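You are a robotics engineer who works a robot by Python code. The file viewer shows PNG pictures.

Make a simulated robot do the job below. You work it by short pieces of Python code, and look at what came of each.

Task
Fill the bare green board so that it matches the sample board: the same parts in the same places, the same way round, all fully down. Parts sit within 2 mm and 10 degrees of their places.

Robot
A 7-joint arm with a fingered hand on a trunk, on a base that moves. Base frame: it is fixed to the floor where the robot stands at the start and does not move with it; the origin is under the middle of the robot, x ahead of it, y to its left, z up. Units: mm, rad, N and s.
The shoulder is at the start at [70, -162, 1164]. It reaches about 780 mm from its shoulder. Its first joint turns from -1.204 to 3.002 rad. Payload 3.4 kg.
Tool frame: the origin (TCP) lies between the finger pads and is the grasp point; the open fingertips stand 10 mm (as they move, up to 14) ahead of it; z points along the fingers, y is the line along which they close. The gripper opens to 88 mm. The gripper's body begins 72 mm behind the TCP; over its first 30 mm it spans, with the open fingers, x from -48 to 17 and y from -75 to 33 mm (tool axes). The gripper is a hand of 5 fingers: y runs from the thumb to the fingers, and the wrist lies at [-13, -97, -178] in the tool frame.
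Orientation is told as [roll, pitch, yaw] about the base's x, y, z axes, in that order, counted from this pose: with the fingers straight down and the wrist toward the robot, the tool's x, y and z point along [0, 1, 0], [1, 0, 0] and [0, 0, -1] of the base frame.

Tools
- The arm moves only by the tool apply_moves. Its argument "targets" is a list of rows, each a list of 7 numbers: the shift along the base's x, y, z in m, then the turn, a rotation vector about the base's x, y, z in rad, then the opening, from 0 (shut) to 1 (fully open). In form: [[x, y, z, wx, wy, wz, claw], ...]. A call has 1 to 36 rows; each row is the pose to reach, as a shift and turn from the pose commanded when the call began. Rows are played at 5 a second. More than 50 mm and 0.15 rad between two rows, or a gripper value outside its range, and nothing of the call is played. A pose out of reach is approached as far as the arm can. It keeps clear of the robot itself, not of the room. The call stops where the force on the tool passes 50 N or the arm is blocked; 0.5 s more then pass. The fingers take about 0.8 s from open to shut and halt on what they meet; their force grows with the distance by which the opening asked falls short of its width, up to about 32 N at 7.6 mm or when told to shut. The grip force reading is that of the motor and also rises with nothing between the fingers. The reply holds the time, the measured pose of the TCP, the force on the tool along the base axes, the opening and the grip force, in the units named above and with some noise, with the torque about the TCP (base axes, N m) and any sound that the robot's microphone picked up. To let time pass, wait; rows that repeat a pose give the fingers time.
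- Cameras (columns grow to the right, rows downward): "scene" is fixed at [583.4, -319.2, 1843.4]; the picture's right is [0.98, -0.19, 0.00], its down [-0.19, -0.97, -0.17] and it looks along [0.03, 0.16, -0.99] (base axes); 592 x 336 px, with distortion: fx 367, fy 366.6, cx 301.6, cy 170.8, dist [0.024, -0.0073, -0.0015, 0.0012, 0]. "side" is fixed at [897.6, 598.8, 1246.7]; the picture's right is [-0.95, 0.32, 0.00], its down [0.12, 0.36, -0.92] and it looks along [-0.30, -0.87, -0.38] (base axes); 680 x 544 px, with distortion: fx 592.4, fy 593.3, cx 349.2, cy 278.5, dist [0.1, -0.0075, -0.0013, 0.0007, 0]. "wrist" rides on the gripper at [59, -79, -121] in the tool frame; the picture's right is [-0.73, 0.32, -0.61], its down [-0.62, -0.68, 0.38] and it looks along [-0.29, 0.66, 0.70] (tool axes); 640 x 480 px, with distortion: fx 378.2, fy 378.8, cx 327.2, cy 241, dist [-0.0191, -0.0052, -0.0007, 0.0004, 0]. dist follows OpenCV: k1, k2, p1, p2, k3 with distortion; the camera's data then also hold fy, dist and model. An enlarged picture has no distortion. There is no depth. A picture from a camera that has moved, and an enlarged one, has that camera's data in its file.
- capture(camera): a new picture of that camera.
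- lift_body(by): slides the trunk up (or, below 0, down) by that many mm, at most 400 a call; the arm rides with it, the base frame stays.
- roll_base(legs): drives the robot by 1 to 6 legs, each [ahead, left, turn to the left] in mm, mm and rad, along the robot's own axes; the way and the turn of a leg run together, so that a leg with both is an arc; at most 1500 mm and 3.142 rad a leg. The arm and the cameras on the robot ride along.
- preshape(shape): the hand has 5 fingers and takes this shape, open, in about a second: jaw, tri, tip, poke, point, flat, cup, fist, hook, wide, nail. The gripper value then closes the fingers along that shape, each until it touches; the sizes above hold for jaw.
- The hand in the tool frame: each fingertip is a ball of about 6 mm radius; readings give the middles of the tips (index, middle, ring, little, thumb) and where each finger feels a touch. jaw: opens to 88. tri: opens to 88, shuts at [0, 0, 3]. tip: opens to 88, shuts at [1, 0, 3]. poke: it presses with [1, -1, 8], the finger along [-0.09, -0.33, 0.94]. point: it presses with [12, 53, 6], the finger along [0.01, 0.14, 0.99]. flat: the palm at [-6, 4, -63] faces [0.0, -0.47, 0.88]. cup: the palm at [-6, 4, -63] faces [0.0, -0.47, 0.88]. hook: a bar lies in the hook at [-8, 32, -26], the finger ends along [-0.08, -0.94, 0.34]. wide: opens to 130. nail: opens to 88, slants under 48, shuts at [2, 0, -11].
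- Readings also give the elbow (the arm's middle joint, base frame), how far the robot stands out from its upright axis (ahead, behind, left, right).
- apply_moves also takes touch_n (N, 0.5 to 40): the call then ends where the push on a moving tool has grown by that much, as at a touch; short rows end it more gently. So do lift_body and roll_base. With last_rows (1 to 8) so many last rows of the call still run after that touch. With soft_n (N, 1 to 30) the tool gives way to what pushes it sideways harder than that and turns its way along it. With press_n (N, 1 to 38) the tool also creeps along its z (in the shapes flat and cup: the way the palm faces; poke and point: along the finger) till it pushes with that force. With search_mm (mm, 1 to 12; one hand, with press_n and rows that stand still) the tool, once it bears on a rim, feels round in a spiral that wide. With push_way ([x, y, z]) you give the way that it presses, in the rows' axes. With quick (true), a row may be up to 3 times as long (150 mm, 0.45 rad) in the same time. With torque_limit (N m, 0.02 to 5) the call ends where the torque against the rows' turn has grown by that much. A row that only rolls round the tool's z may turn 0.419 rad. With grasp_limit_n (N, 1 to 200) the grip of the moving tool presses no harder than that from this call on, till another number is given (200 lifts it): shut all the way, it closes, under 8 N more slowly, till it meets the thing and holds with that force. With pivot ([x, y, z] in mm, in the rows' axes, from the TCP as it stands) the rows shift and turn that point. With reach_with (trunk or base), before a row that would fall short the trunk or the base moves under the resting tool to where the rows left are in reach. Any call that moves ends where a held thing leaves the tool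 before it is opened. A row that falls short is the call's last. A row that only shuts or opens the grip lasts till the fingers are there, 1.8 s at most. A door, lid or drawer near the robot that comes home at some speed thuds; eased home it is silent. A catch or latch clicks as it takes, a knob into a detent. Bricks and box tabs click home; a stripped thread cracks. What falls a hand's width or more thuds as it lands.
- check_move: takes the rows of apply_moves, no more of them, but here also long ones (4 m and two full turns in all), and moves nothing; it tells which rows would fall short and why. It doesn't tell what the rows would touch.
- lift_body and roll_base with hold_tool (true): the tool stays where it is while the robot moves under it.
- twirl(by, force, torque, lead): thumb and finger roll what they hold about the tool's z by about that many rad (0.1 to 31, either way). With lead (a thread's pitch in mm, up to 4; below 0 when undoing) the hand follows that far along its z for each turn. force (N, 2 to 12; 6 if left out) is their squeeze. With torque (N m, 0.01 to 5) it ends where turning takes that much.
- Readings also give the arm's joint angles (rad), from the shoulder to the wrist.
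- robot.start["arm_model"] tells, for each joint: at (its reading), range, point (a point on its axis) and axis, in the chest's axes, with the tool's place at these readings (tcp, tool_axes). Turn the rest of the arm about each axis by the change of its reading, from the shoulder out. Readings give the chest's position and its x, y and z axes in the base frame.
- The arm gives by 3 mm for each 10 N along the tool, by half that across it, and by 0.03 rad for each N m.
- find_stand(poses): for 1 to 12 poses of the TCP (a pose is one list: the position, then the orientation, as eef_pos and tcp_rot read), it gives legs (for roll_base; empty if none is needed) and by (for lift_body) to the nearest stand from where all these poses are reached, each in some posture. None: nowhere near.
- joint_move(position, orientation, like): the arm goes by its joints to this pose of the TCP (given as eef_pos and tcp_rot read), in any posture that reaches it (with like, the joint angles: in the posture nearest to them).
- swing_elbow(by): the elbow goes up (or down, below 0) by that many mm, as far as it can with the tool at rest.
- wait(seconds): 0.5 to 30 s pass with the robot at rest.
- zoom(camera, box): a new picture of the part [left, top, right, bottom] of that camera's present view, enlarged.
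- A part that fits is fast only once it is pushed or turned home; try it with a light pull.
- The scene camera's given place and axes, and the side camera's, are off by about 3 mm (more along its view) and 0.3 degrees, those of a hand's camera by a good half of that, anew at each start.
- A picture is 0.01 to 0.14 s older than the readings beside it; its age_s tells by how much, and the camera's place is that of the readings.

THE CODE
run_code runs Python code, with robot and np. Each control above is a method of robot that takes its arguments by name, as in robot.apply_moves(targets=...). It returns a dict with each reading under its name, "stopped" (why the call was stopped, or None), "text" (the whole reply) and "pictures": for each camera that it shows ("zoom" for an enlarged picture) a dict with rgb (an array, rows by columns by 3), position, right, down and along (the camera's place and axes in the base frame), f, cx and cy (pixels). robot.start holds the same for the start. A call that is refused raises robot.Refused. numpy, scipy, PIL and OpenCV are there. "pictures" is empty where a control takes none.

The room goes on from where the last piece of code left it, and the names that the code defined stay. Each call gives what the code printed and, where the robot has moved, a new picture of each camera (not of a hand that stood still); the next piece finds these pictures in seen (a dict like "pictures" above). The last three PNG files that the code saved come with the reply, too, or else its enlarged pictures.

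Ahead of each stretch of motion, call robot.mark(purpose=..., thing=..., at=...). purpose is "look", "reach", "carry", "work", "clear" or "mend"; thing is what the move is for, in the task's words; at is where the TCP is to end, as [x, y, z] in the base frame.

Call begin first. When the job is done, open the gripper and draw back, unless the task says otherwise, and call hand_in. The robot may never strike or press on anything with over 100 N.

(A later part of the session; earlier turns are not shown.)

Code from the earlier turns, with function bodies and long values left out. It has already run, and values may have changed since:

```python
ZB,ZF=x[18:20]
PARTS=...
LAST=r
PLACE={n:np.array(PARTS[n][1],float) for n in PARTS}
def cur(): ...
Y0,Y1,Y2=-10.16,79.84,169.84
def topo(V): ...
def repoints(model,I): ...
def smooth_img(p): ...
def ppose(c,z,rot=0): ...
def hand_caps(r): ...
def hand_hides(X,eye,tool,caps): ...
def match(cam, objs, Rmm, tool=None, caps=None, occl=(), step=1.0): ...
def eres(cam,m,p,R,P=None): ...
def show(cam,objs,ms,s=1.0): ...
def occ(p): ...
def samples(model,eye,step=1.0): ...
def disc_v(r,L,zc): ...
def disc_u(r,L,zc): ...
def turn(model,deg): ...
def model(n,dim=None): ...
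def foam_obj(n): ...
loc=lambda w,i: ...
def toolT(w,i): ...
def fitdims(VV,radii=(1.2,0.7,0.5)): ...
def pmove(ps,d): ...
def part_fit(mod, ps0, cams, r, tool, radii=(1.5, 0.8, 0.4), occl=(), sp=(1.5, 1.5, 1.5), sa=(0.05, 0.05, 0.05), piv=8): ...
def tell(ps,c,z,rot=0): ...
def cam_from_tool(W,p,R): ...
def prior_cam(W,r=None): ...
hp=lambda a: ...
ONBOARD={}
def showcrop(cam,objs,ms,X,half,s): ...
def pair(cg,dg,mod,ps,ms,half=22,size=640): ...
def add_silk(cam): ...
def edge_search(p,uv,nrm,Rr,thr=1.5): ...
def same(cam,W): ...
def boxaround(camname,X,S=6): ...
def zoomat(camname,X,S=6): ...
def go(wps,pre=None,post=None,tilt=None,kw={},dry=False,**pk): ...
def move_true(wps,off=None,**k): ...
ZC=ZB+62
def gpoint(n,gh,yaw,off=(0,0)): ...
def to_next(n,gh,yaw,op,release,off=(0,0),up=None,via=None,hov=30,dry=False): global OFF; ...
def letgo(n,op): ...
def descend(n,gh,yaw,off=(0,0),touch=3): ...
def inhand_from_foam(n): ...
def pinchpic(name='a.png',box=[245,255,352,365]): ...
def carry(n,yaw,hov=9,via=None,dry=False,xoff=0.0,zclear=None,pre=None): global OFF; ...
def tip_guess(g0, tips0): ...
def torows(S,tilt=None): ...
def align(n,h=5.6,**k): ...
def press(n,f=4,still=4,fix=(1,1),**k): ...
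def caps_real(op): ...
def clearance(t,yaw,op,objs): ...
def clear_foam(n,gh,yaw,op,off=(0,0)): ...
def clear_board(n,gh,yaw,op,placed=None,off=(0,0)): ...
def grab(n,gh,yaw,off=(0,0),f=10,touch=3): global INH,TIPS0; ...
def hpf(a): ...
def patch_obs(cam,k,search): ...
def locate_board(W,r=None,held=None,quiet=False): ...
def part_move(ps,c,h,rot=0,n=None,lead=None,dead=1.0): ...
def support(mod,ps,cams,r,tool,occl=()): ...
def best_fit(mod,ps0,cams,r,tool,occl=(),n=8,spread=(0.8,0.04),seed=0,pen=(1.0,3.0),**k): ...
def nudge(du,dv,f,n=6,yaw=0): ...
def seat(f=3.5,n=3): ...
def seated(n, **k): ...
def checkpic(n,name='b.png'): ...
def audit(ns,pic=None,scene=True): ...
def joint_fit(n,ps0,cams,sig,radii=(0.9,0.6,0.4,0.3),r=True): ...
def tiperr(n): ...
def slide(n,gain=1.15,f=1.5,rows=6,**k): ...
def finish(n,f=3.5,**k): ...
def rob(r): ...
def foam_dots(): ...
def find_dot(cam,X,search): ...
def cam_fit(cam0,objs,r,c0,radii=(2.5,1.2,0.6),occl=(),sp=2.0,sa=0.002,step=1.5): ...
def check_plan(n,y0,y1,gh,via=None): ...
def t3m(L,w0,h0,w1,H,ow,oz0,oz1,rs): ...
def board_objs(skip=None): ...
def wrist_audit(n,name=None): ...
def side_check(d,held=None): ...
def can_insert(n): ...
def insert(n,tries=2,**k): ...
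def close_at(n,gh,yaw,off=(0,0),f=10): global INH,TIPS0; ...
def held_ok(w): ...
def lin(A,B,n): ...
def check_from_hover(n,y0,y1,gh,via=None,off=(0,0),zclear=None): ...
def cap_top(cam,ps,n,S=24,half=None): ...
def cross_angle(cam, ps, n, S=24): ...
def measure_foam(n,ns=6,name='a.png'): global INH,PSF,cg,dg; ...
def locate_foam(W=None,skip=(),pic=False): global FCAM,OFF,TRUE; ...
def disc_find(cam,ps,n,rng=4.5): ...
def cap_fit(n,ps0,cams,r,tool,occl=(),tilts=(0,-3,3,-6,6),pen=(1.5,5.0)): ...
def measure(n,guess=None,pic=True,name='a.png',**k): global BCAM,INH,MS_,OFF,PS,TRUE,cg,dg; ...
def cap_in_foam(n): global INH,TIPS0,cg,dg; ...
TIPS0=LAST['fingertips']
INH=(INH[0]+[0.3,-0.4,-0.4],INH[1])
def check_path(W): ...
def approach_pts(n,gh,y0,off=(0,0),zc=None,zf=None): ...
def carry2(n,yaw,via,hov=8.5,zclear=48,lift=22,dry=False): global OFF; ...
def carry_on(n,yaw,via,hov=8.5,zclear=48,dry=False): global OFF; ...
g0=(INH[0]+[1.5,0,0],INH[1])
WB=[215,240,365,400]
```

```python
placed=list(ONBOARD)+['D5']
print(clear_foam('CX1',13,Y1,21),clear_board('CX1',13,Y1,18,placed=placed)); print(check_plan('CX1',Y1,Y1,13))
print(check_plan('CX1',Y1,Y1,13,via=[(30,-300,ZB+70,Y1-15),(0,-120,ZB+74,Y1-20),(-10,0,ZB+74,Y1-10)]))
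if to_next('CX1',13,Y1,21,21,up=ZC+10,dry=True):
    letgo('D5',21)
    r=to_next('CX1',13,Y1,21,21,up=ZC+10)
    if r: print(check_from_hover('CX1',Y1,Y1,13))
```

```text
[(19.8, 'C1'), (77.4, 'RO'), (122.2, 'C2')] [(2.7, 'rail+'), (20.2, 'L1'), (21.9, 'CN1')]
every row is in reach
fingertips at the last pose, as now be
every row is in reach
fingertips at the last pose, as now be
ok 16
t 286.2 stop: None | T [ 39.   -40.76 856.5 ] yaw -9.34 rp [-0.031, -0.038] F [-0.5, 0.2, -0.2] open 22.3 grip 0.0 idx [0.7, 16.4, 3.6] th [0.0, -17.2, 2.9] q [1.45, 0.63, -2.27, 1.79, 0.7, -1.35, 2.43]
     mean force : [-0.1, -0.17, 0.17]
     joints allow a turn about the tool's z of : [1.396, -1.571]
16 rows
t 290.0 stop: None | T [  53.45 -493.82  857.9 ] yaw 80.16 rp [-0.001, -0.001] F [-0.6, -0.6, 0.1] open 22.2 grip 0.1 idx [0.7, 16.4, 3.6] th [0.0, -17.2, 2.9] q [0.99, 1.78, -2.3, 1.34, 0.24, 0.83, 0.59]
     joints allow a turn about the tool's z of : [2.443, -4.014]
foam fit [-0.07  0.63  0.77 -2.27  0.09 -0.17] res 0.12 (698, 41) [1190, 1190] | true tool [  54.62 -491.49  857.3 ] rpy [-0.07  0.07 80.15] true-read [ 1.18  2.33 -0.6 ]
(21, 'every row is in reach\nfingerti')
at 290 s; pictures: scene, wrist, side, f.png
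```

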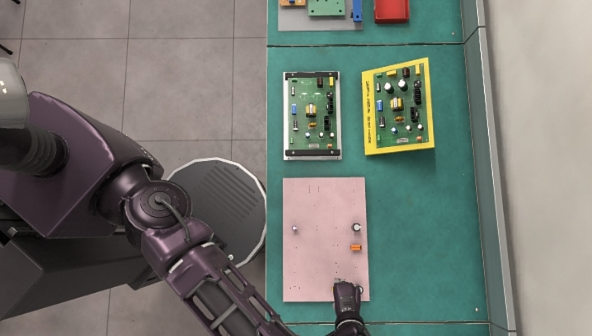

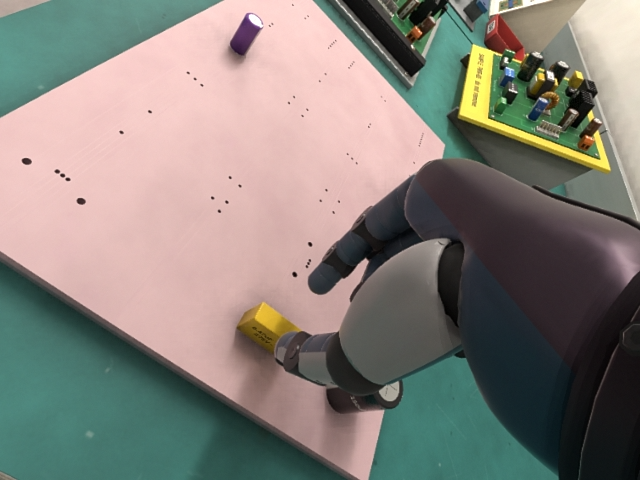

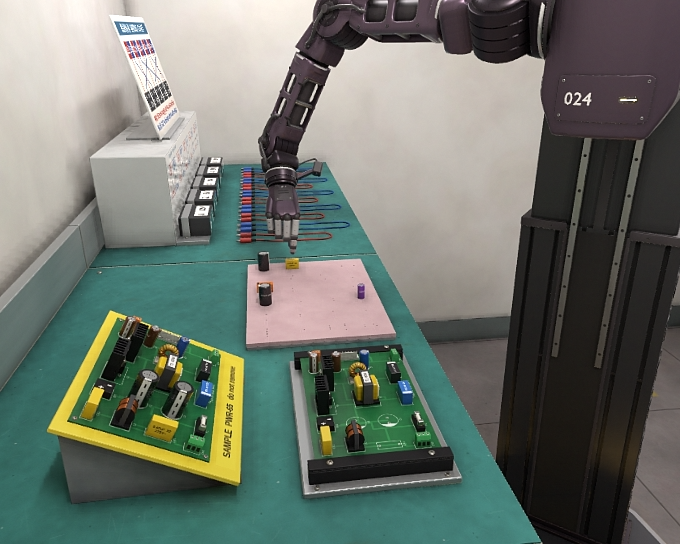

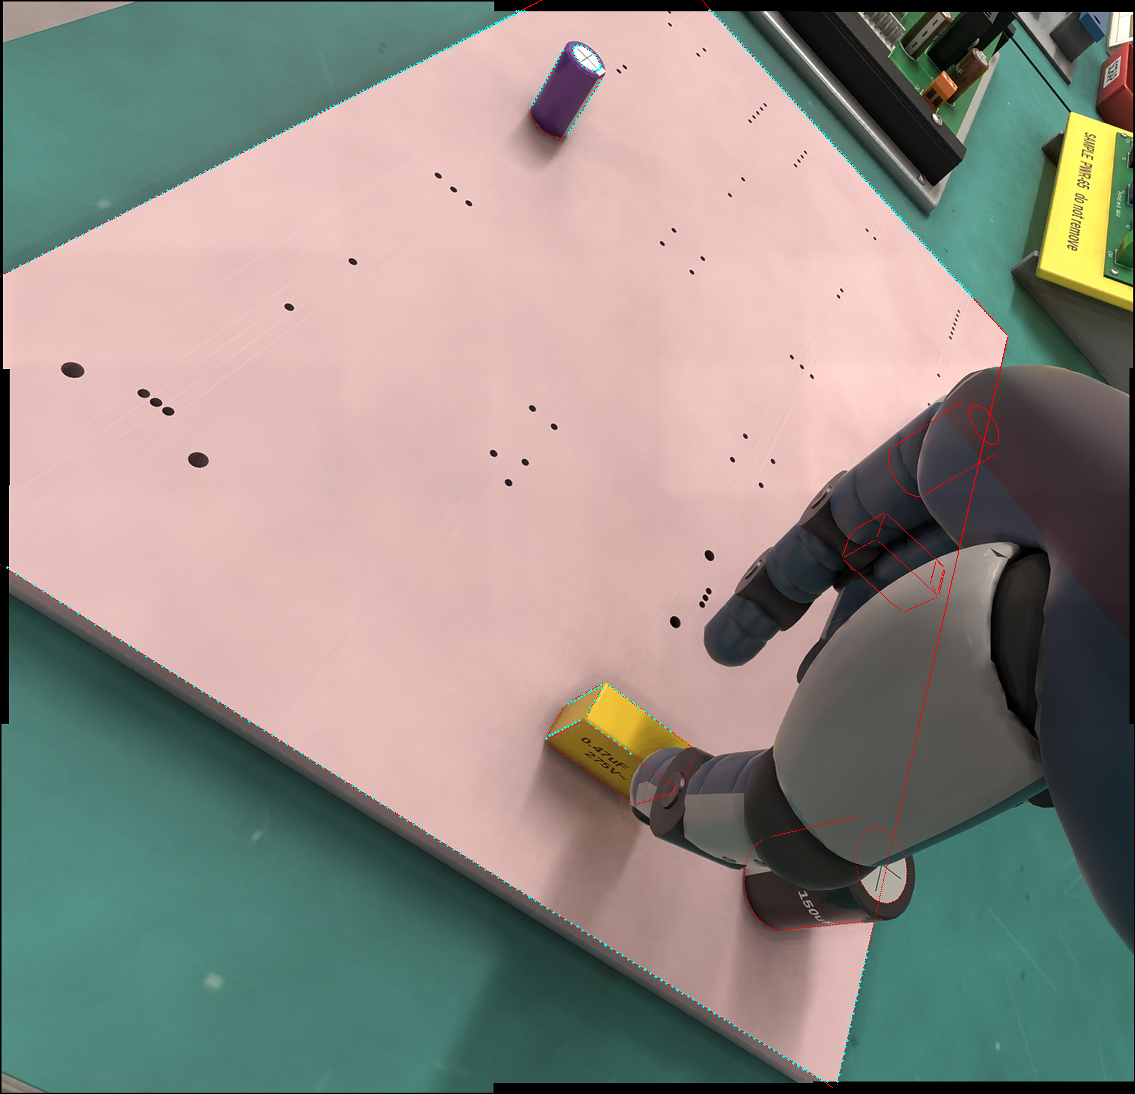

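```python
ok=grab('CX1',14,Y1); print(ok, LAST.get('touch'), INH[0])
```

```text
5 rows
t 292.3 stop: None | T [  53.92 -491.9   830.5 ] yaw 80.04 rp [-0.001, 0.001] F [0.5, -0.5, 0.2] open 22.2 grip 0.1 idx [0.7, 16.4, 3.6] th [0.0, -17.2, 2.9] q [0.99, 1.64, -2.47, 1.24, 0.49, 0.88, 0.43]
     joints allow a turn about the tool's z of : [1.745, -3.84]
foam fit [ 0.51 -1.05 -1.02 -0.69  0.22  1.23] res 0.13 (570, 38) [1026, 1026] | true tool [  55.67 -490.53  828.82] rpy [-0.05  0.1  80.11] true-read [ 1.75  1.37 -1.68]
grasp error in tool axes [ 0.    0.4  -0.66]
t 294.1 stop: None | T [  54.66 -492.07  829.8 ] yaw 80.04 rp [-0.001, 0.001] F [-0.9, -0.4, 0.1] open 7.1 grip 9.6 idx [1.3, 8.7, 3.3] th [0.0, -8.6, 2.1] q [0.99, 1.64, -2.47, 1.24, 0.49, 0.88, 0.43]
     mean force : [-0.19, -0.14, -0.02]
     touch : [[0.5, 5.7, 4.0], None, None, None, [0.1, -4.5, 2.1]]
     joints allow a turn about the tool's z of : [1.745, -3.84]
True [[0.5, 5.7, 4.0], None, None, None, [0.1, -4.5, 2.1]] [ 0.017 -0.77  17.66 ]
at 294 s; pictures: scene, wrist, side, a.png
```

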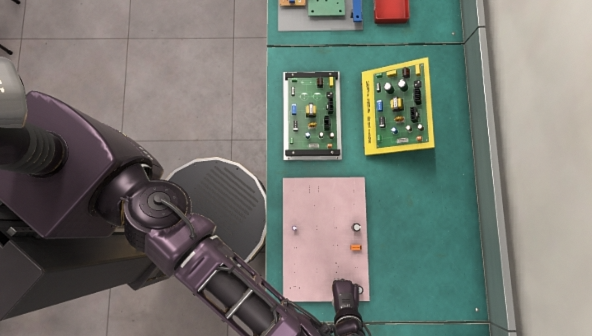

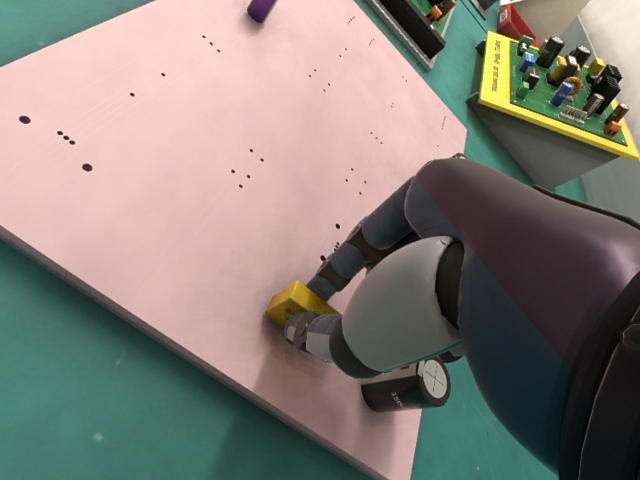

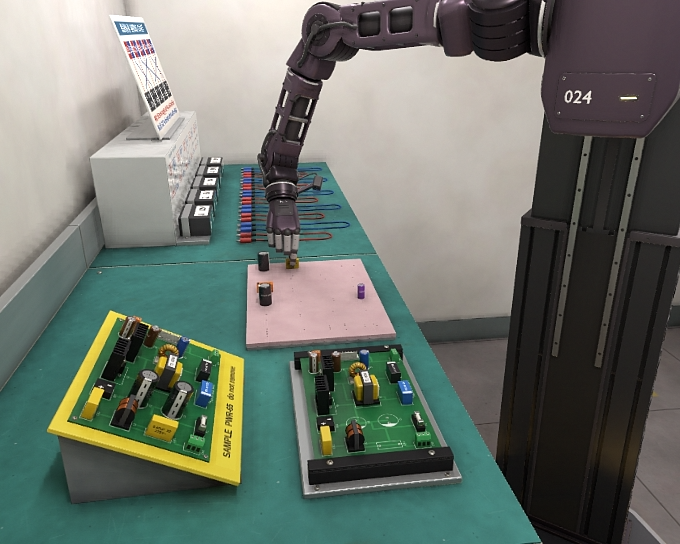

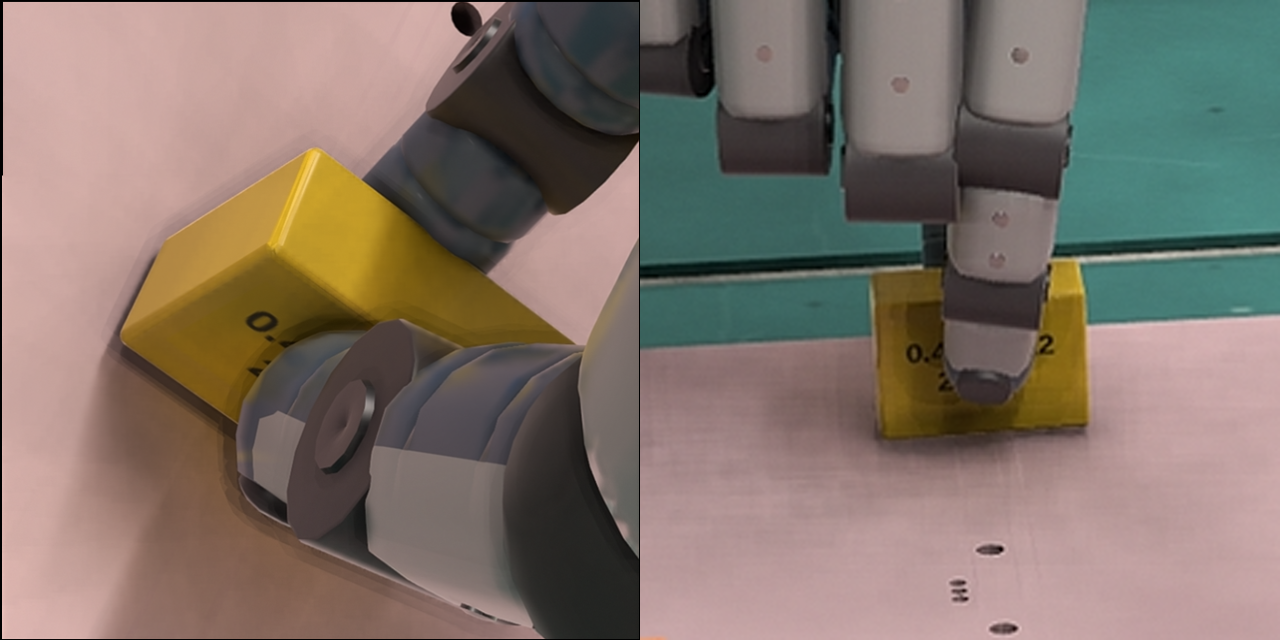

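```python
r=carry('CX1',Y1,hov=8.5)
if r and abs(cur()[0][1]-92)<10: measure('CX1',tip_guess(INH,TIPS0),ns=12,spread=(0.8,0.04),pen=(1.5,5)); print(tiperr('CX1'))
```

```text
20 rows
t 299.6 stop: None | T [-15.1   92.18 849.9 ] yaw 79.58 rp [0.003, 0.006] F [0.9, 0.4, -0.5] open 7.7 grip 9.6 idx [1.9, 9.5, 4.1] th [1.3, -7.7, 2.2] q [0.52, 0.41, -0.58, 1.44, -2.39, 1.07, 2.9]
     touch : [[2.4, 6.3, 3.1], None, None, None, [1.5, -4.1, 1.6]]
     joints allow a turn about the tool's z of : [0.349, -1.222]
board fit 2 + 16 res 0.09 | true tool [-15.14  93.75 849.3 ] rpy [ 0.19  0.38 79.73] true-read [-0.04  1.56 -0.6 ]
  fit 189 off [-0.42  0.6   7.9 ] deg [-2.2  2.4  1.7] res 0.46
  fit 189 off [-0.42  0.61  7.88] deg [-2.3  2.4  1.6] res 0.47
  in hand [ 1.53 -0.44 16.79] sd [0.022 0.025 0.037 0.003 0.002 0.002]
(array([-0.597,  0.434]), np.float64(7.895994416127678), np.float64(1.7167237127177724))
at 300 s; pictures: scene, wrist, side, a.png
```

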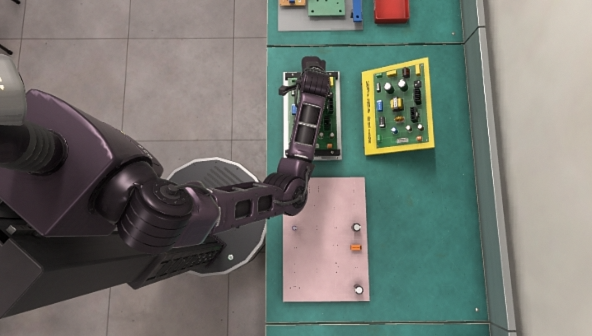

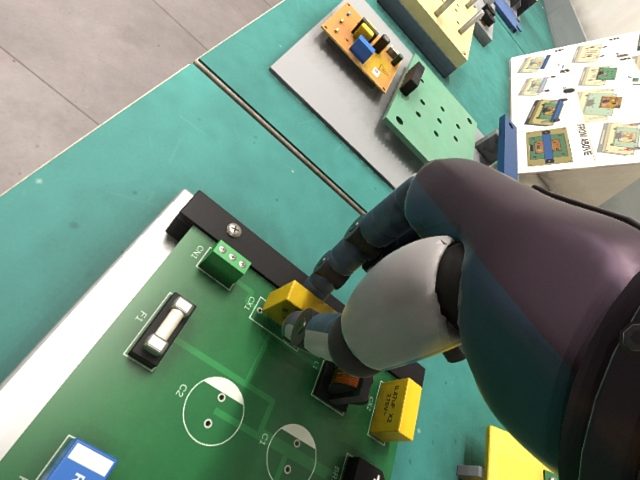

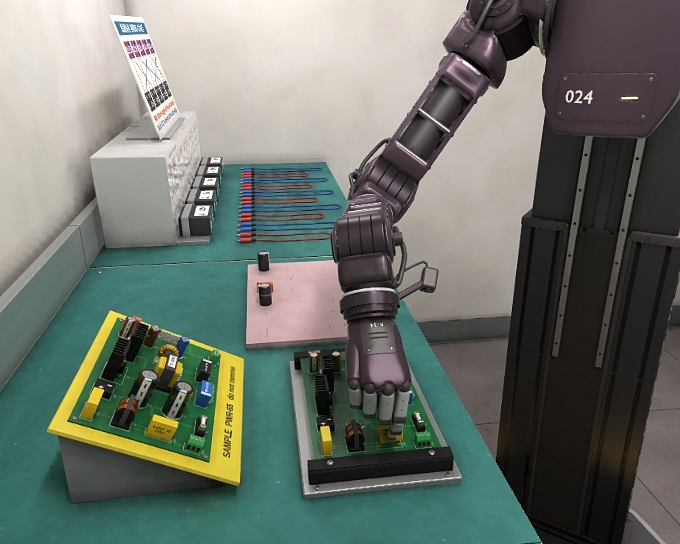

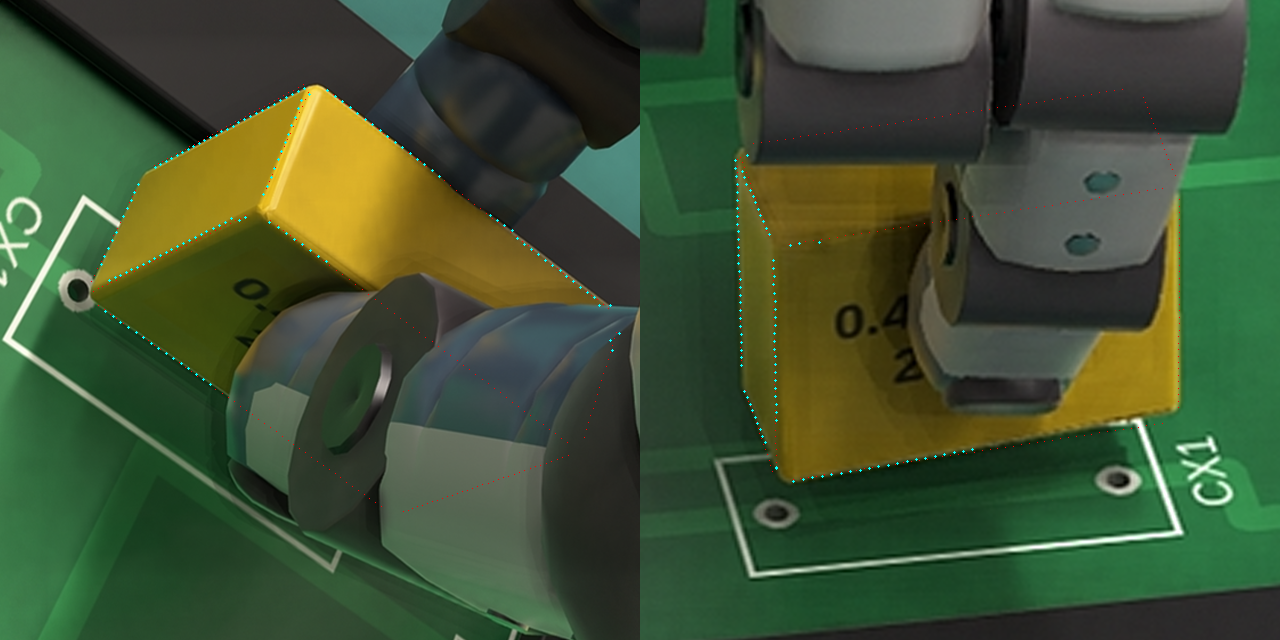

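```python
if can_insert('CX1'): print(insert('CX1'), tiperr('CX1'))
```

```text
t 300.6 stop: None | T [-16.21  91.58 847.4 ] yaw 78.04 rp [-0.042, -0.038] F [-0.8, 0.4, 0.0] open 7.9 grip 10.2 idx [1.9, 9.5, 4.1] th [2.0, -7.7, 2.2] q [0.45, 0.39, -0.52, 1.5, -2.48, 1.04, 2.9]
     touch : [[2.4, 6.3, 2.7], None, None, None, [1.9, -3.9, 2.0]]
     joints allow a turn about the tool's z of : [0.175, -1.396]
board fit 2 + 16 res 0.03 | true tool [-15.62  92.6  846.73] rpy [-2.37 -2.17 78.09] true-read [ 0.59  1.03 -0.67]
  fit 178 off [-0.9   0.01  5.49] deg [-0.9  0.8 -2.7] res 0.4
  fit 172 off [-0.92  0.02  5.61] deg [-0.8  1.2 -2. ] res 0.65
  in hand [ 2.27 -0.67 16.52] sd [0.024 0.022 0.026 0.003 0.002 0.002]
t 302.1 stop: None | T [-15.07  89.75 846.9 ] yaw 80.56 rp [-0.04, -0.039] F [0.4, -0.4, 2.4] open 7.9 grip 10.5 idx [1.9, 9.5, 4.1] th [2.0, -7.7, 2.2] q [0.47, 0.4, -0.53, 1.47, -2.43, 1.03, 2.84]
     mean force : [0.16, -0.11, 1.48]
     touch : [[1.4, 5.8, 3.1], None, None, None, [1.4, -3.9, 1.6]]
     joints allow a turn about the tool's z of : [0.349, -1.222]
board fit 2 + 16 res 0.07 | true tool [-14.66  92.31 845.02] rpy [-2.28 -2.19 80.69] true-read [ 0.41  2.56 -1.88]
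  fit 196 off [ 0.82 -0.32  4.12] deg [-1.1 -0.4 -0.7] res 0.51
  fit 196 off [ 0.83 -0.31  4.13] deg [-1.1 -0.4 -0.6] res 0.48
  in hand [ 1.46 -0.64 16.21] sd [0.024 0.026 0.03  0.003 0.002 0.003]
t 303.7 stop: None | T [-16.16  90.16 842.5 ] yaw 80.56 rp [-0.038, -0.039] F [-0.1, -0.1, -0.3] open 7.8 grip 10.6 idx [1.9, 9.5, 4.1] th [2.0, -7.7, 2.2] q [0.46, 0.39, -0.53, 1.47, -2.43, 1.03, 2.84]
     mean force : [-0.16, -0.16, -0.14]
     touch : [[2.4, 6.1, 3.2], None, None, None, [2.0, -4.0, 2.4]]
     joints allow a turn about the tool's z of : [0.349, -1.222]
board fit 2 + 14 res 0.07 | true tool [-15.75  92.79 842.19] rpy [-2.24 -2.11 80.7 ] true-read [ 0.41  2.63 -0.31]
  fit 207 off [-0.25  0.04  0.98] deg [-1.3 -0.1  0.1] res 0.39
  fit 207 off [-0.24  0.05  0.96] deg [-1.3 -0.3 -0. ] res 0.41
  in hand [ 1.45 -0.74 16.53] sd [0.019 0.022 0.028 0.003 0.002 0.002]
t 304.5 stop: None | T [-16.54  91.72 841.8 ] yaw 80.56 rp [-0.04, -0.041] F [-0.7, -1.4, 5.2] open 7.9 grip 10.5 idx [1.9, 9.5, 4.1] th [2.0, -7.7, 2.2] q [0.46, 0.39, -0.53, 1.46, -2.43, 1.02, 2.83]
     mean force : [0.04, -0.3, 1.77]
     touch : [[1.5, 6.3, 3.4], None, None, None, [1.9, -3.3, 1.7]]
     joints allow a turn about the tool's z of : [0.349, -1.222]
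board fit 2 + 15 res 0.07 | true tool [-15.71  92.96 840.81] rpy [-2.3  -2.24 80.67] true-read [ 0.83  1.24 -0.99]
  fit 184 off [-0.18  0.13  0.19] deg [-0.8 -0.5 -0.3] res 0.47
  fit 183 off [-0.18  0.1   0.22] deg [-0.8 -0.4 -0.4] res 0.53
  in hand [ 1.41 -0.85 15.93] sd [0.028 0.038 0.045 0.003 0.002 0.002]
True (array([-0.146,  0.067]), np.float64(0.18762189587846478), np.float64(-0.3491859854178088))
at 304 s; pictures: scene, wrist, side, a.png
```

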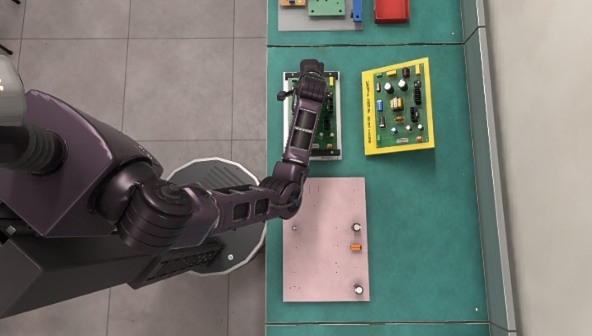

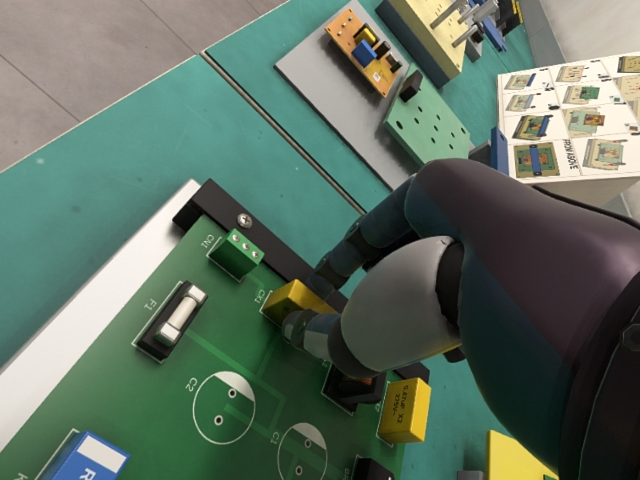

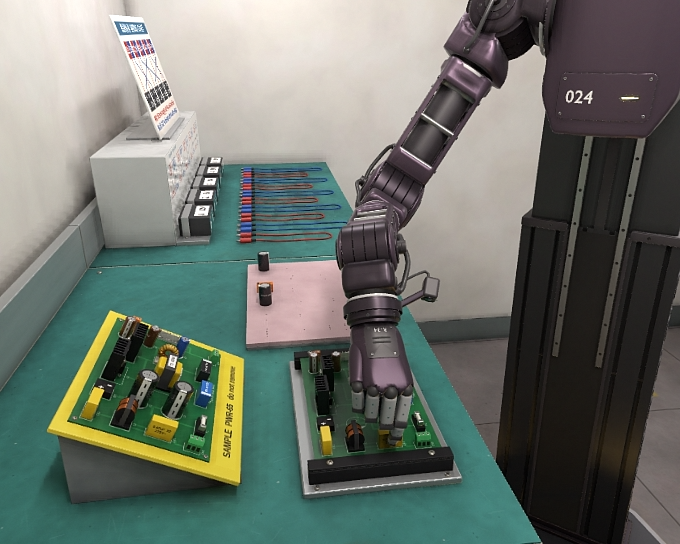

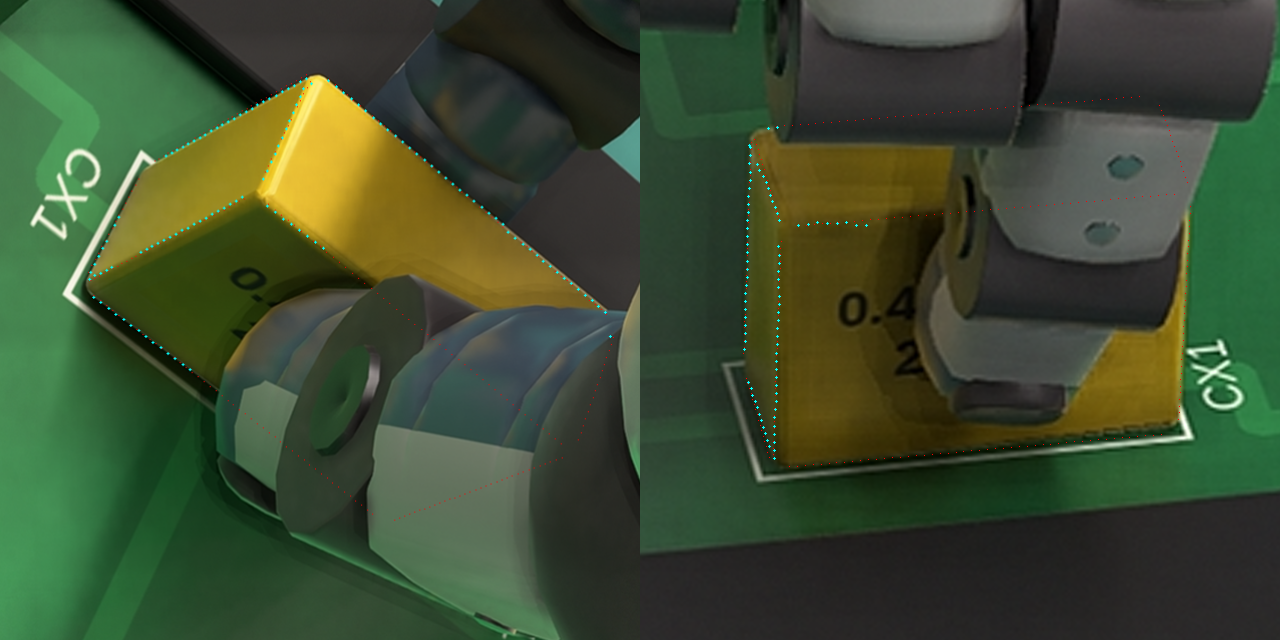

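```python
placed=list(ONBOARD)+['CX1']
for n,other in [('C1','C2'),('C2','C1')]:
    print(n)
    for y in [-55,-40,-25,-10,5,20,35,50,65,80,95,110,125,140]:
        print('  ',y,'foam',clear_foam(n,30,y-PARTS[n][2],33)[:1],'board',clear_board(n,29.5,y,29,placed=placed)[:1],clear_board(n,29.5,y,29,placed=placed+[other])[:1], check_plan(n,y-PARTS[n][2],y,30)[:70].replace('\n',' '))
```

```text
C1
   -55 foam [(76.2, 'RO')] board [(3.1, 'Q1')] [(3.1, 'Q1')] row 7, 8, 9, 10 (row 7: joint 6, 7 at its end (1 is at the shoulder); 
   -40 foam [(72.0, 'RO')] board [(4.3, 'Q1')] [(3.0, 'C2')] row 7, 8, 9, 10 (row 7: joint 6, 7 at its end (1 is at the shoulder); 
   -25 foam [(69.7, 'RO')] board [(9.9, 'Q1')] [(-2.0, 'C2')] row 7, 8, 9, 10 (row 7: joint 6, 7 at its end (1 is at the shoulder); 
   -10 foam [(69.4, 'RO')] board [(16.2, 'BR1')] [(-4.0, 'C2')] row 8, 9, 10 (row 8: joint 6, 7 at its end (1 is at the shoulder); sho
   5 foam [(70.9, 'RO')] board [(16.4, 'BR1')] [(-1.9, 'C2')] row 8, 9, 10 (row 8: joint 6, 7 at its end (1 is at the shoulder); sho
   20 foam [(74.2, 'RO')] board [(11.2, 'T1')] [(3.1, 'C2')] every row is in reach fingertips at the last pose, as now be
   35 foam [(77.2, 'RO')] board [(6.4, 'T1')] [(6.4, 'T1')] row 3, 8, 9, 10 (row 3: joint 6 at its end (1 is at the shoulder); sho
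   50 foam [(75.7, 'RO')] board [(3.0, 'T1')] [(3.0, 'T1')] row 3, 4, 5, 8, 9, 10 (row 3: joint 6 at its end (1 is at the shoulder
   65 foam [(76.1, 'RO')] board [(2.7, 'L1')] [(2.7, 'L1')] row 3, 4, 5, 6 (row 3: joint 6 at its end (1 is at the shoulder); shor
   80 foam [(78.8, 'RO')] board [(3.8, 'L1')] [(3.8, 'L1')] row 5, 6, 9, 10 (row 5: joint 3, 6 at its end (1 is at the shoulder); 
   95 foam [(84.3, 'RO')] board [(5.5, 'L1')] [(5.5, 'L1')] row 5, 6 (row 5: joint 3, 6 at its end (1 is at the shoulder); short b
   110 foam [(83.4, 'RO')] board [(8.7, 'Q1')] [(8.7, 'Q1')] row 5, 6 (row 5: joint 3, 6 at its end (1 is at the shoulder); short b
   125 foam [(77.2, 'RO')] board [(4.1, 'Q1')] [(4.1, 'Q1')] row 5, 7, 8, 9, 10 (row 5: joint 6 at its end (1 is at the shoulder); 
   140 foam [(72.6, 'RO')] board [(3.6, 'Q1')] [(1.7, 'C2')] row 7, 8, 9, 10 (row 7: joint 1 at its end (1 is at the shoulder); sho
C2
   -55 foam [(28.0, 'RO')] board [(7.7, 'T1')] [(7.7, 'T1')] row 2, 3 (row 2: joint 5, 7 at its end (1 is at the shoulder); short b
   -40 foam [(24.8, 'RO')] board [(12.9, 'T1')] [(1.7, 'C1')] row 2, 3, 4, 5, 6, 7, 8, 9, 10 (row 2: joint 5, 7 at its end (1 is at 
   -25 foam [(22.9, 'RO')] board [(12.5, 'F1')] [(-2.4, 'C1')] row 2, 3, 4, 5, 6, 7, 8, 9, 10 (row 2: joint 5, 7 at its end (1 is at 
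   -10 foam [(22.4, 'RO')] board [(12.4, 'F1')] [(-3.5, 'C1')] row 2, 3, 4, 5, 6, 7, 8, 9, 10 (row 2: joint 5, 7 at its end (1 is at 
   5 foam [(23.1, 'RO')] board [(14.2, 'F1')] [(-0.7, 'C1')] row 2, 3, 4, 5, 6, 7, 8, 9, 10 (row 2: joint 5, 7 at its end (1 is at 
   20 foam [(25.2, 'RO')] board [(15.3, 'K1')] [(4.8, 'C1')] row 2, 3, 4, 5, 6, 7, 8, 9, 10 (row 2: joint 5, 7 at its end (1 is at 
   35 foam [(28.4, 'RO')] board [(13.4, 'K1')] [(10.6, 'C1')] row 2, 3, 4, 5, 6, 7, 8, 9, 10 (row 2: joint 5, 7 at its end (1 is at 
   50 foam [(33.0, 'RO')] board [(13.9, 'K1')] [(13.9, 'K1')] row 2, 3, 4, 5, 6, 7, 8, 9, 10 (row 2: joint 5, 7 at its end (1 is at 
   65 foam [(38.3, 'RO')] board [(9.5, 'T1')] [(9.5, 'T1')] row 2, 3, 4, 5, 6, 7, 8, 9 (row 2: joint 5, 6, 7 at its end (1 is at t
   80 foam [(43.2, 'RO')] board [(6.4, 'T1')] [(6.4, 'T1')] row 3, 4, 5, 6, 7, 8, 9 (row 3: joint 5, 6, 7 at its end (1 is at the 
   95 foam [(37.5, 'RO')] board [(2.7, 'T1')] [(2.7, 'T1')] row 5, 6, 7 (row 5: joint 6, 7 at its end (1 is at the shoulder); shor
   110 foam [(32.1, 'RO')] board [(2.9, 'T1')] [(2.9, 'T1')] every row is in reach fingertips at the last pose, as now be
   125 foam [(27.4, 'RO')] board [(6.5, 'T1')] [(6.5, 'T1')] every row is in reach fingertips at the last pose, as now be
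   140 foam [(24.1, 'RO')] board [(11.3, 'T1')] [(3.0, 'C1')] every row is in reach fingertips at the last pose, as now be
at 304 s; pictures: scene, wrist, side
```

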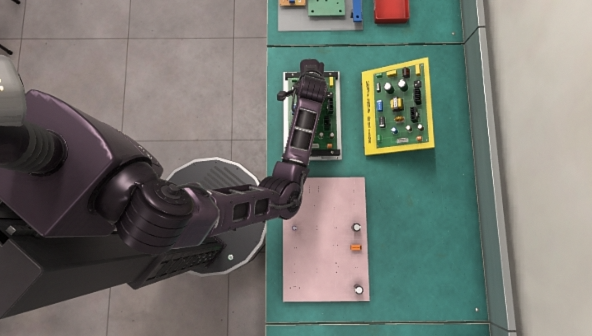

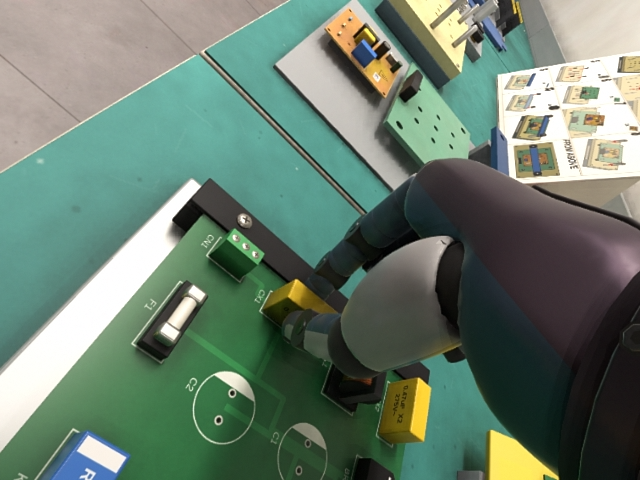

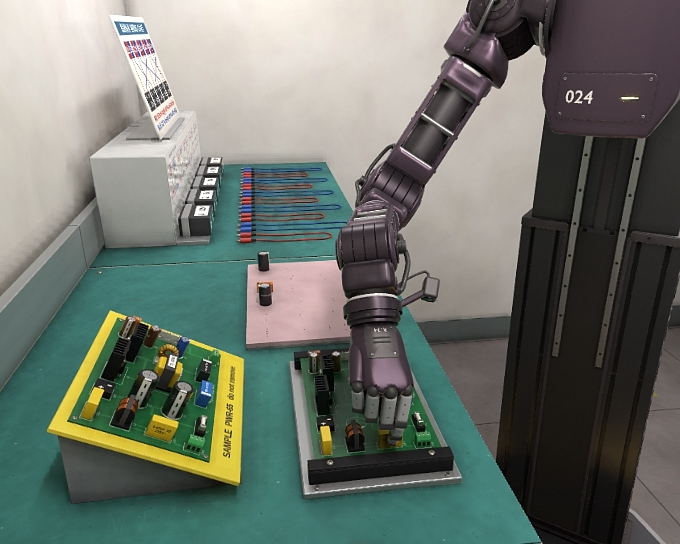

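```python
def leg(A,B,n): A=np.array(A,float); B=np.array(B,float); return [tuple(A+(B-A)*s) for s in np.linspace(0,1,n+1)[1:]]
def seq(items,via0=None):
    t,y=cur(); P=(t[0],t[1],ZC+12,y); W=[P]
    for n,y0,y1 in items:
        g=gpoint(n,30,y0); b=PLACE[n]; H=(g[0],g[1],g[2]+42,y0)
        if via0 and len(W)==1:
            for v in via0: W+=[v]; P=v
        W+=leg(P,H,3)+[(*g,y0),(g[0],g[1],g[2]+58,y0)]; P=(b[0],b[1],ZB+33+58,y1); W+=leg(W[-1],P,3)+[(b[0],b[1],ZB+32,y1),(b[0],b[1],ZC+12,y1)]; P=W[-1]
    return W
def check_seq(W):
    S=np.array([[*w[:4],30] for w in W]); c=robot.check_move(targets=torows(S)); return (c.get('would fall short') or c['text'][:24]).replace('\n',' ')[:110]
for y0 in(70,80,90,95,100,105,110,115,120): print('C1',y0,check_seq(seq([('C1',y0,y0-90)])))
for y0 in(80,95,110):
    for y2 in(-55,-40,-25,-10,20,35): print(y0,y2,check_seq(seq([('C1',y0,y0-90),('C2',y2,y2+90)])))
```

```text
C1 70 row 8, 9, 10, 11 (row 8: joint 6, 7 at its end (1 is at the shoulder); short by 123.0 mm and 0.349 rad; anothe
C1 80 row 8, 9, 10, 11 (row 8: joint 6, 7 at its end (1 is at the shoulder); short by 90.0 mm and 0.262 rad; another
C1 90 row 8, 9, 10, 11 (row 8: joint 6, 7 at its end (1 is at the shoulder); short by 62.0 mm and 0.175 rad; another
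C1 95 row 8, 9, 10, 11 (row 8: joint 6, 7 at its end (1 is at the shoulder); short by 48.0 mm and 0.14 rad; another 
C1 100 row 8, 9, 10, 11 (row 8: joint 6, 7 at its end (1 is at the shoulder); short by 33.0 mm and 0.087 rad; another
C1 105 row 8, 9, 10, 11 (row 8: joint 6, 7 at its end (1 is at the shoulder); short by 18.0 mm and 0.052 rad; another
C1 110 every row is in reach fi
C1 115 row 9, 10, 11 (row 9: joint 1, 2 at its end (1 is at the shoulder); short by 103.0 mm and 0.297 rad; another p
C1 120 row 9, 10, 11 (row 9: joint 6, 7 at its end (1 is at the shoulder); short by 149.0 mm and 0.436 rad; another p
80 -55 row 8, 9, 10, 11, 12, 13, 14, 15, 16, 17, 18, 19, 20, 21 (row 8: joint 6, 7 at its end (1 is at the shoulder);
80 -40 row 8, 9, 10, 11, 12, 13, 14, 15, 16, 17, 18, 19, 20, 21 (row 8: joint 6, 7 at its end (1 is at the shoulder);
80 -25 row 8, 9, 10, 11, 12, 13, 14, 15, 16, 17, 18, 19 (row 8: joint 6, 7 at its end (1 is at the shoulder); short b
80 -10 row 8, 9, 10, 11, 12, 13, 14, 15, 16, 17, 18, 19 (row 8: joint 6, 7 at its end (1 is at the shoulder); short b
80 20 row 8, 9, 10, 11, 12, 13, 14 (row 8: joint 6, 7 at its end (1 is at the shoulder); short by 79.0 mm and 0.227 
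80 35 row 8, 9, 10, 11, 12, 13 (row 8: joint 6, 7 at its end (1 is at the shoulder); short by 79.0 mm and 0.227 rad;
95 -55 row 8, 9, 10, 11, 12, 13, 14, 15, 16, 17, 18, 19, 20, 21 (row 8: joint 6, 7 at its end (1 is at the shoulder);
95 -40 row 8, 9, 10, 11, 12, 13, 14, 15, 16, 17, 18, 19, 20, 21 (row 8: joint 6, 7 at its end (1 is at the shoulder);
95 -25 row 8, 9, 10, 11, 12, 13, 14, 15, 16, 17, 18, 19 (row 8: joint 6, 7 at its end (1 is at the shoulder); short b
95 -10 row 8, 9, 10, 11, 12, 13, 14, 15, 16, 17, 18, 19 (row 8: joint 6, 7 at its end (1 is at the shoulder); short b
95 20 row 8, 9, 10, 11, 12, 13, 14 (row 8: joint 6, 7 at its end (1 is at the shoulder); short by 36.0 mm and 0.105 
95 35 row 8, 9, 10, 11, 12, 13 (row 8: joint 6, 7 at its end (1 is at the shoulder); short by 36.0 mm and 0.105 rad;
110 -55 every row is in reach fi
110 -40 every row is in reach fi
110 -25 every row is in reach fi
110 -10 every row is in reach fi
110 20 every row is in reach fi
110 35 every row is in reach fi
at 304 s; pictures: scene, wrist, side
```

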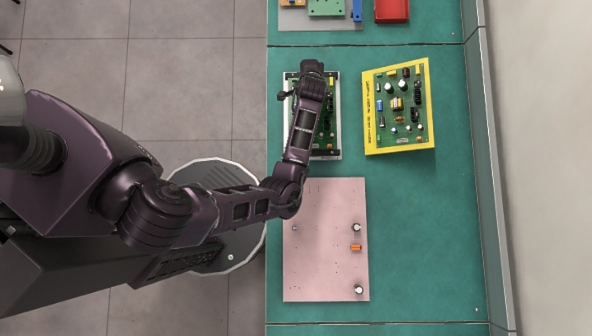

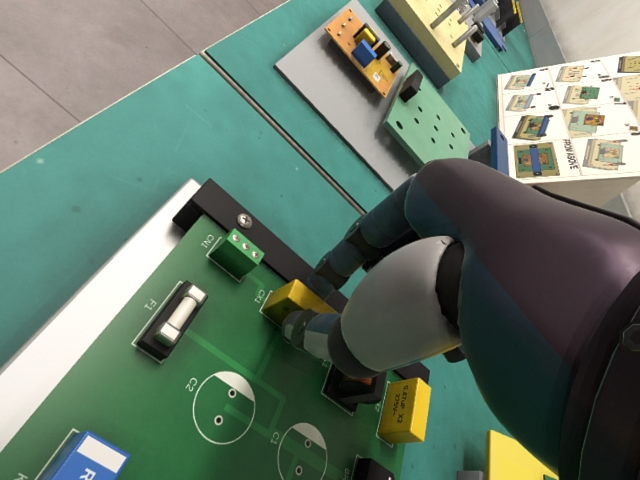

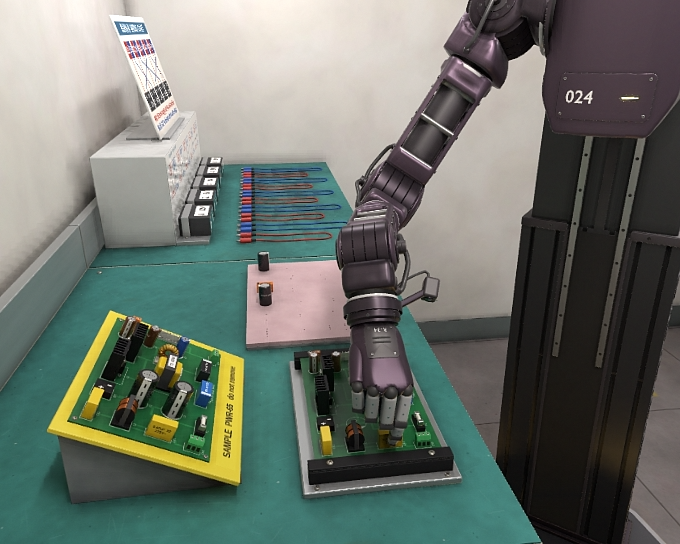

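```python
def seq2(n,y0,y1,prof,du=0):
    t,y=cur(); P=(t[0],t[1],ZC+12,y); g=gpoint(n,30,y0); b=PLACE[n]; H=(g[0],g[1],g[2]+42,y0)
    W=[P]+leg(P,H,5)+[(*g,y0),(g[0],g[1],g[2]+58,y0)]; A=np.array(W[-1]); B=np.array((b[0],b[1],ZB+33+58,y1))
    for s,f in zip(np.linspace(0,1,len(prof)+2)[1:-1],prof):
        q=A+(B-A)*s; q[3]=y0+(y1-y0)*f; q[0]+=du*np.sin(np.pi*s); W.append(tuple(q))
    return W+[tuple(B),(b[0],b[1],ZB+32,y1)]
for y0 in(65,80,95,110):
    for prof in([.2,.4,.6,.8],[.45,.75,.9,1],[.6,.9,1,1],[0,.1,.4,.75],[0,0,.1,.5]):
        print(y0,prof,[check_seq(seq2('C1',y0,y0-90,prof,du))[:32] for du in(-40,0,40)])
```

```text
65 [0.2, 0.4, 0.6, 0.8] ['row 11, 12, 13, 14 (row 11: join', 'row 11, 12, 13, 14 (row 11: join', 'row 11, 12, 13, 14 (row 11: join']
65 [0.45, 0.75, 0.9, 1] ['row 10, 11, 12, 13, 14 (row 10: ', 'row 10, 11, 12, 13, 14 (row 10: ', 'row 10, 11, 12, 13, 14 (row 10: ']
65 [0.6, 0.9, 1, 1] ['row 10, 11, 12, 13, 14 (row 10: ', 'row 10, 11, 12, 13, 14 (row 10: ', 'row 10, 11, 12, 13, 14 (row 10: ']
65 [0, 0.1, 0.4, 0.75] ['row 11, 12, 13, 14 (row 11: join', 'row 11, 12, 13, 14 (row 11: join', 'row 11, 12, 13, 14 (row 11: join']
65 [0, 0, 0.1, 0.5] ['row 12, 13, 14 (row 12: joint 6,', 'row 12, 13, 14 (row 12: joint 6,', 'row 12, 13, 14 (row 12: joint 6,']
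80 [0.2, 0.4, 0.6, 0.8] ['row 11, 12, 13, 14 (row 11: join', 'row 11, 12, 13, 14 (row 11: join', 'row 11, 12, 13, 14 (row 11: join']
80 [0.45, 0.75, 0.9, 1] ['row 10, 11, 12, 13, 14 (row 10: ', 'row 10, 11, 12, 13, 14 (row 10: ', 'row 10, 11, 12, 13, 14 (row 10: ']
80 [0.6, 0.9, 1, 1] ['row 10, 11, 12, 13, 14 (row 10: ', 'row 10, 11, 12, 13, 14 (row 10: ', 'row 10, 11, 12, 13, 14 (row 10: ']
80 [0, 0.1, 0.4, 0.75] ['row 11, 12, 13, 14 (row 11: join', 'row 12, 13, 14 (row 12: joint 6,', 'row 12, 13, 14 (row 12: joint 6,']
80 [0, 0, 0.1, 0.5] ['row 12, 13, 14 (row 12: joint 6,', 'row 12, 13, 14 (row 12: joint 6,', 'row 13, 14 (row 13: joint 1, 2 a']
95 [0.2, 0.4, 0.6, 0.8] ['row 11, 12, 13, 14 (row 11: join', 'row 11, 12, 13, 14 (row 11: join', 'row 12, 13, 14 (row 12: joint 6,']
95 [0.45, 0.75, 0.9, 1] ['row 11, 12, 13, 14 (row 11: join', 'row 11, 12, 13, 14 (row 11: join', 'row 11, 12, 13, 14 (row 11: join']
95 [0.6, 0.9, 1, 1] ['row 10, 11, 12, 13, 14 (row 10: ', 'row 10, 11, 12, 13, 14 (row 10: ', 'row 10, 11, 12, 13, 14 (row 10: ']
95 [0, 0.1, 0.4, 0.75] ['row 12, 13, 14 (row 12: joint 6,', 'row 12, 13, 14 (row 12: joint 6,', 'row 12, 13, 14 (row 12: joint 1,']
95 [0, 0, 0.1, 0.5] ['row 13, 14 (row 13: joint 1, 2 a', 'row 13, 14 (row 13: joint 1, 2 a', 'row 13, 14 (row 13: joint 1, 2 a']
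110 [0.2, 0.4, 0.6, 0.8] ['every row is in reach fi', 'every row is in reach fi', 'row 13, 14 (row 13: joint 1, 2 a']
110 [0.45, 0.75, 0.9, 1] ['row 11, 12, 13, 14 (row 11: join', 'row 12, 13, 14 (row 12: joint 2,', 'row 12, 13, 14 (row 12: joint 2,']
110 [0.6, 0.9, 1, 1] ['row 11, 12, 13, 14 (row 11: join', 'row 11, 12, 13, 14 (row 11: join', 'row 11, 12, 13, 14 (row 11: join']
110 [0, 0.1, 0.4, 0.75] ['row 12, 13, 14 (row 12: joint 1,', 'row 13, 14 (row 13: joint 1, 2 a', 'row 13, 14 (row 13: joint 1, 2 a']
110 [0, 0, 0.1, 0.5] ['row 13, 14 (row 13: joint 1, 2 a', 'row 13, 14 (row 13: joint 1, 2 a', 'row 13, 14 (row 13: joint 6, 7 a']
at 304 s; pictures: scene, wrist, side
```

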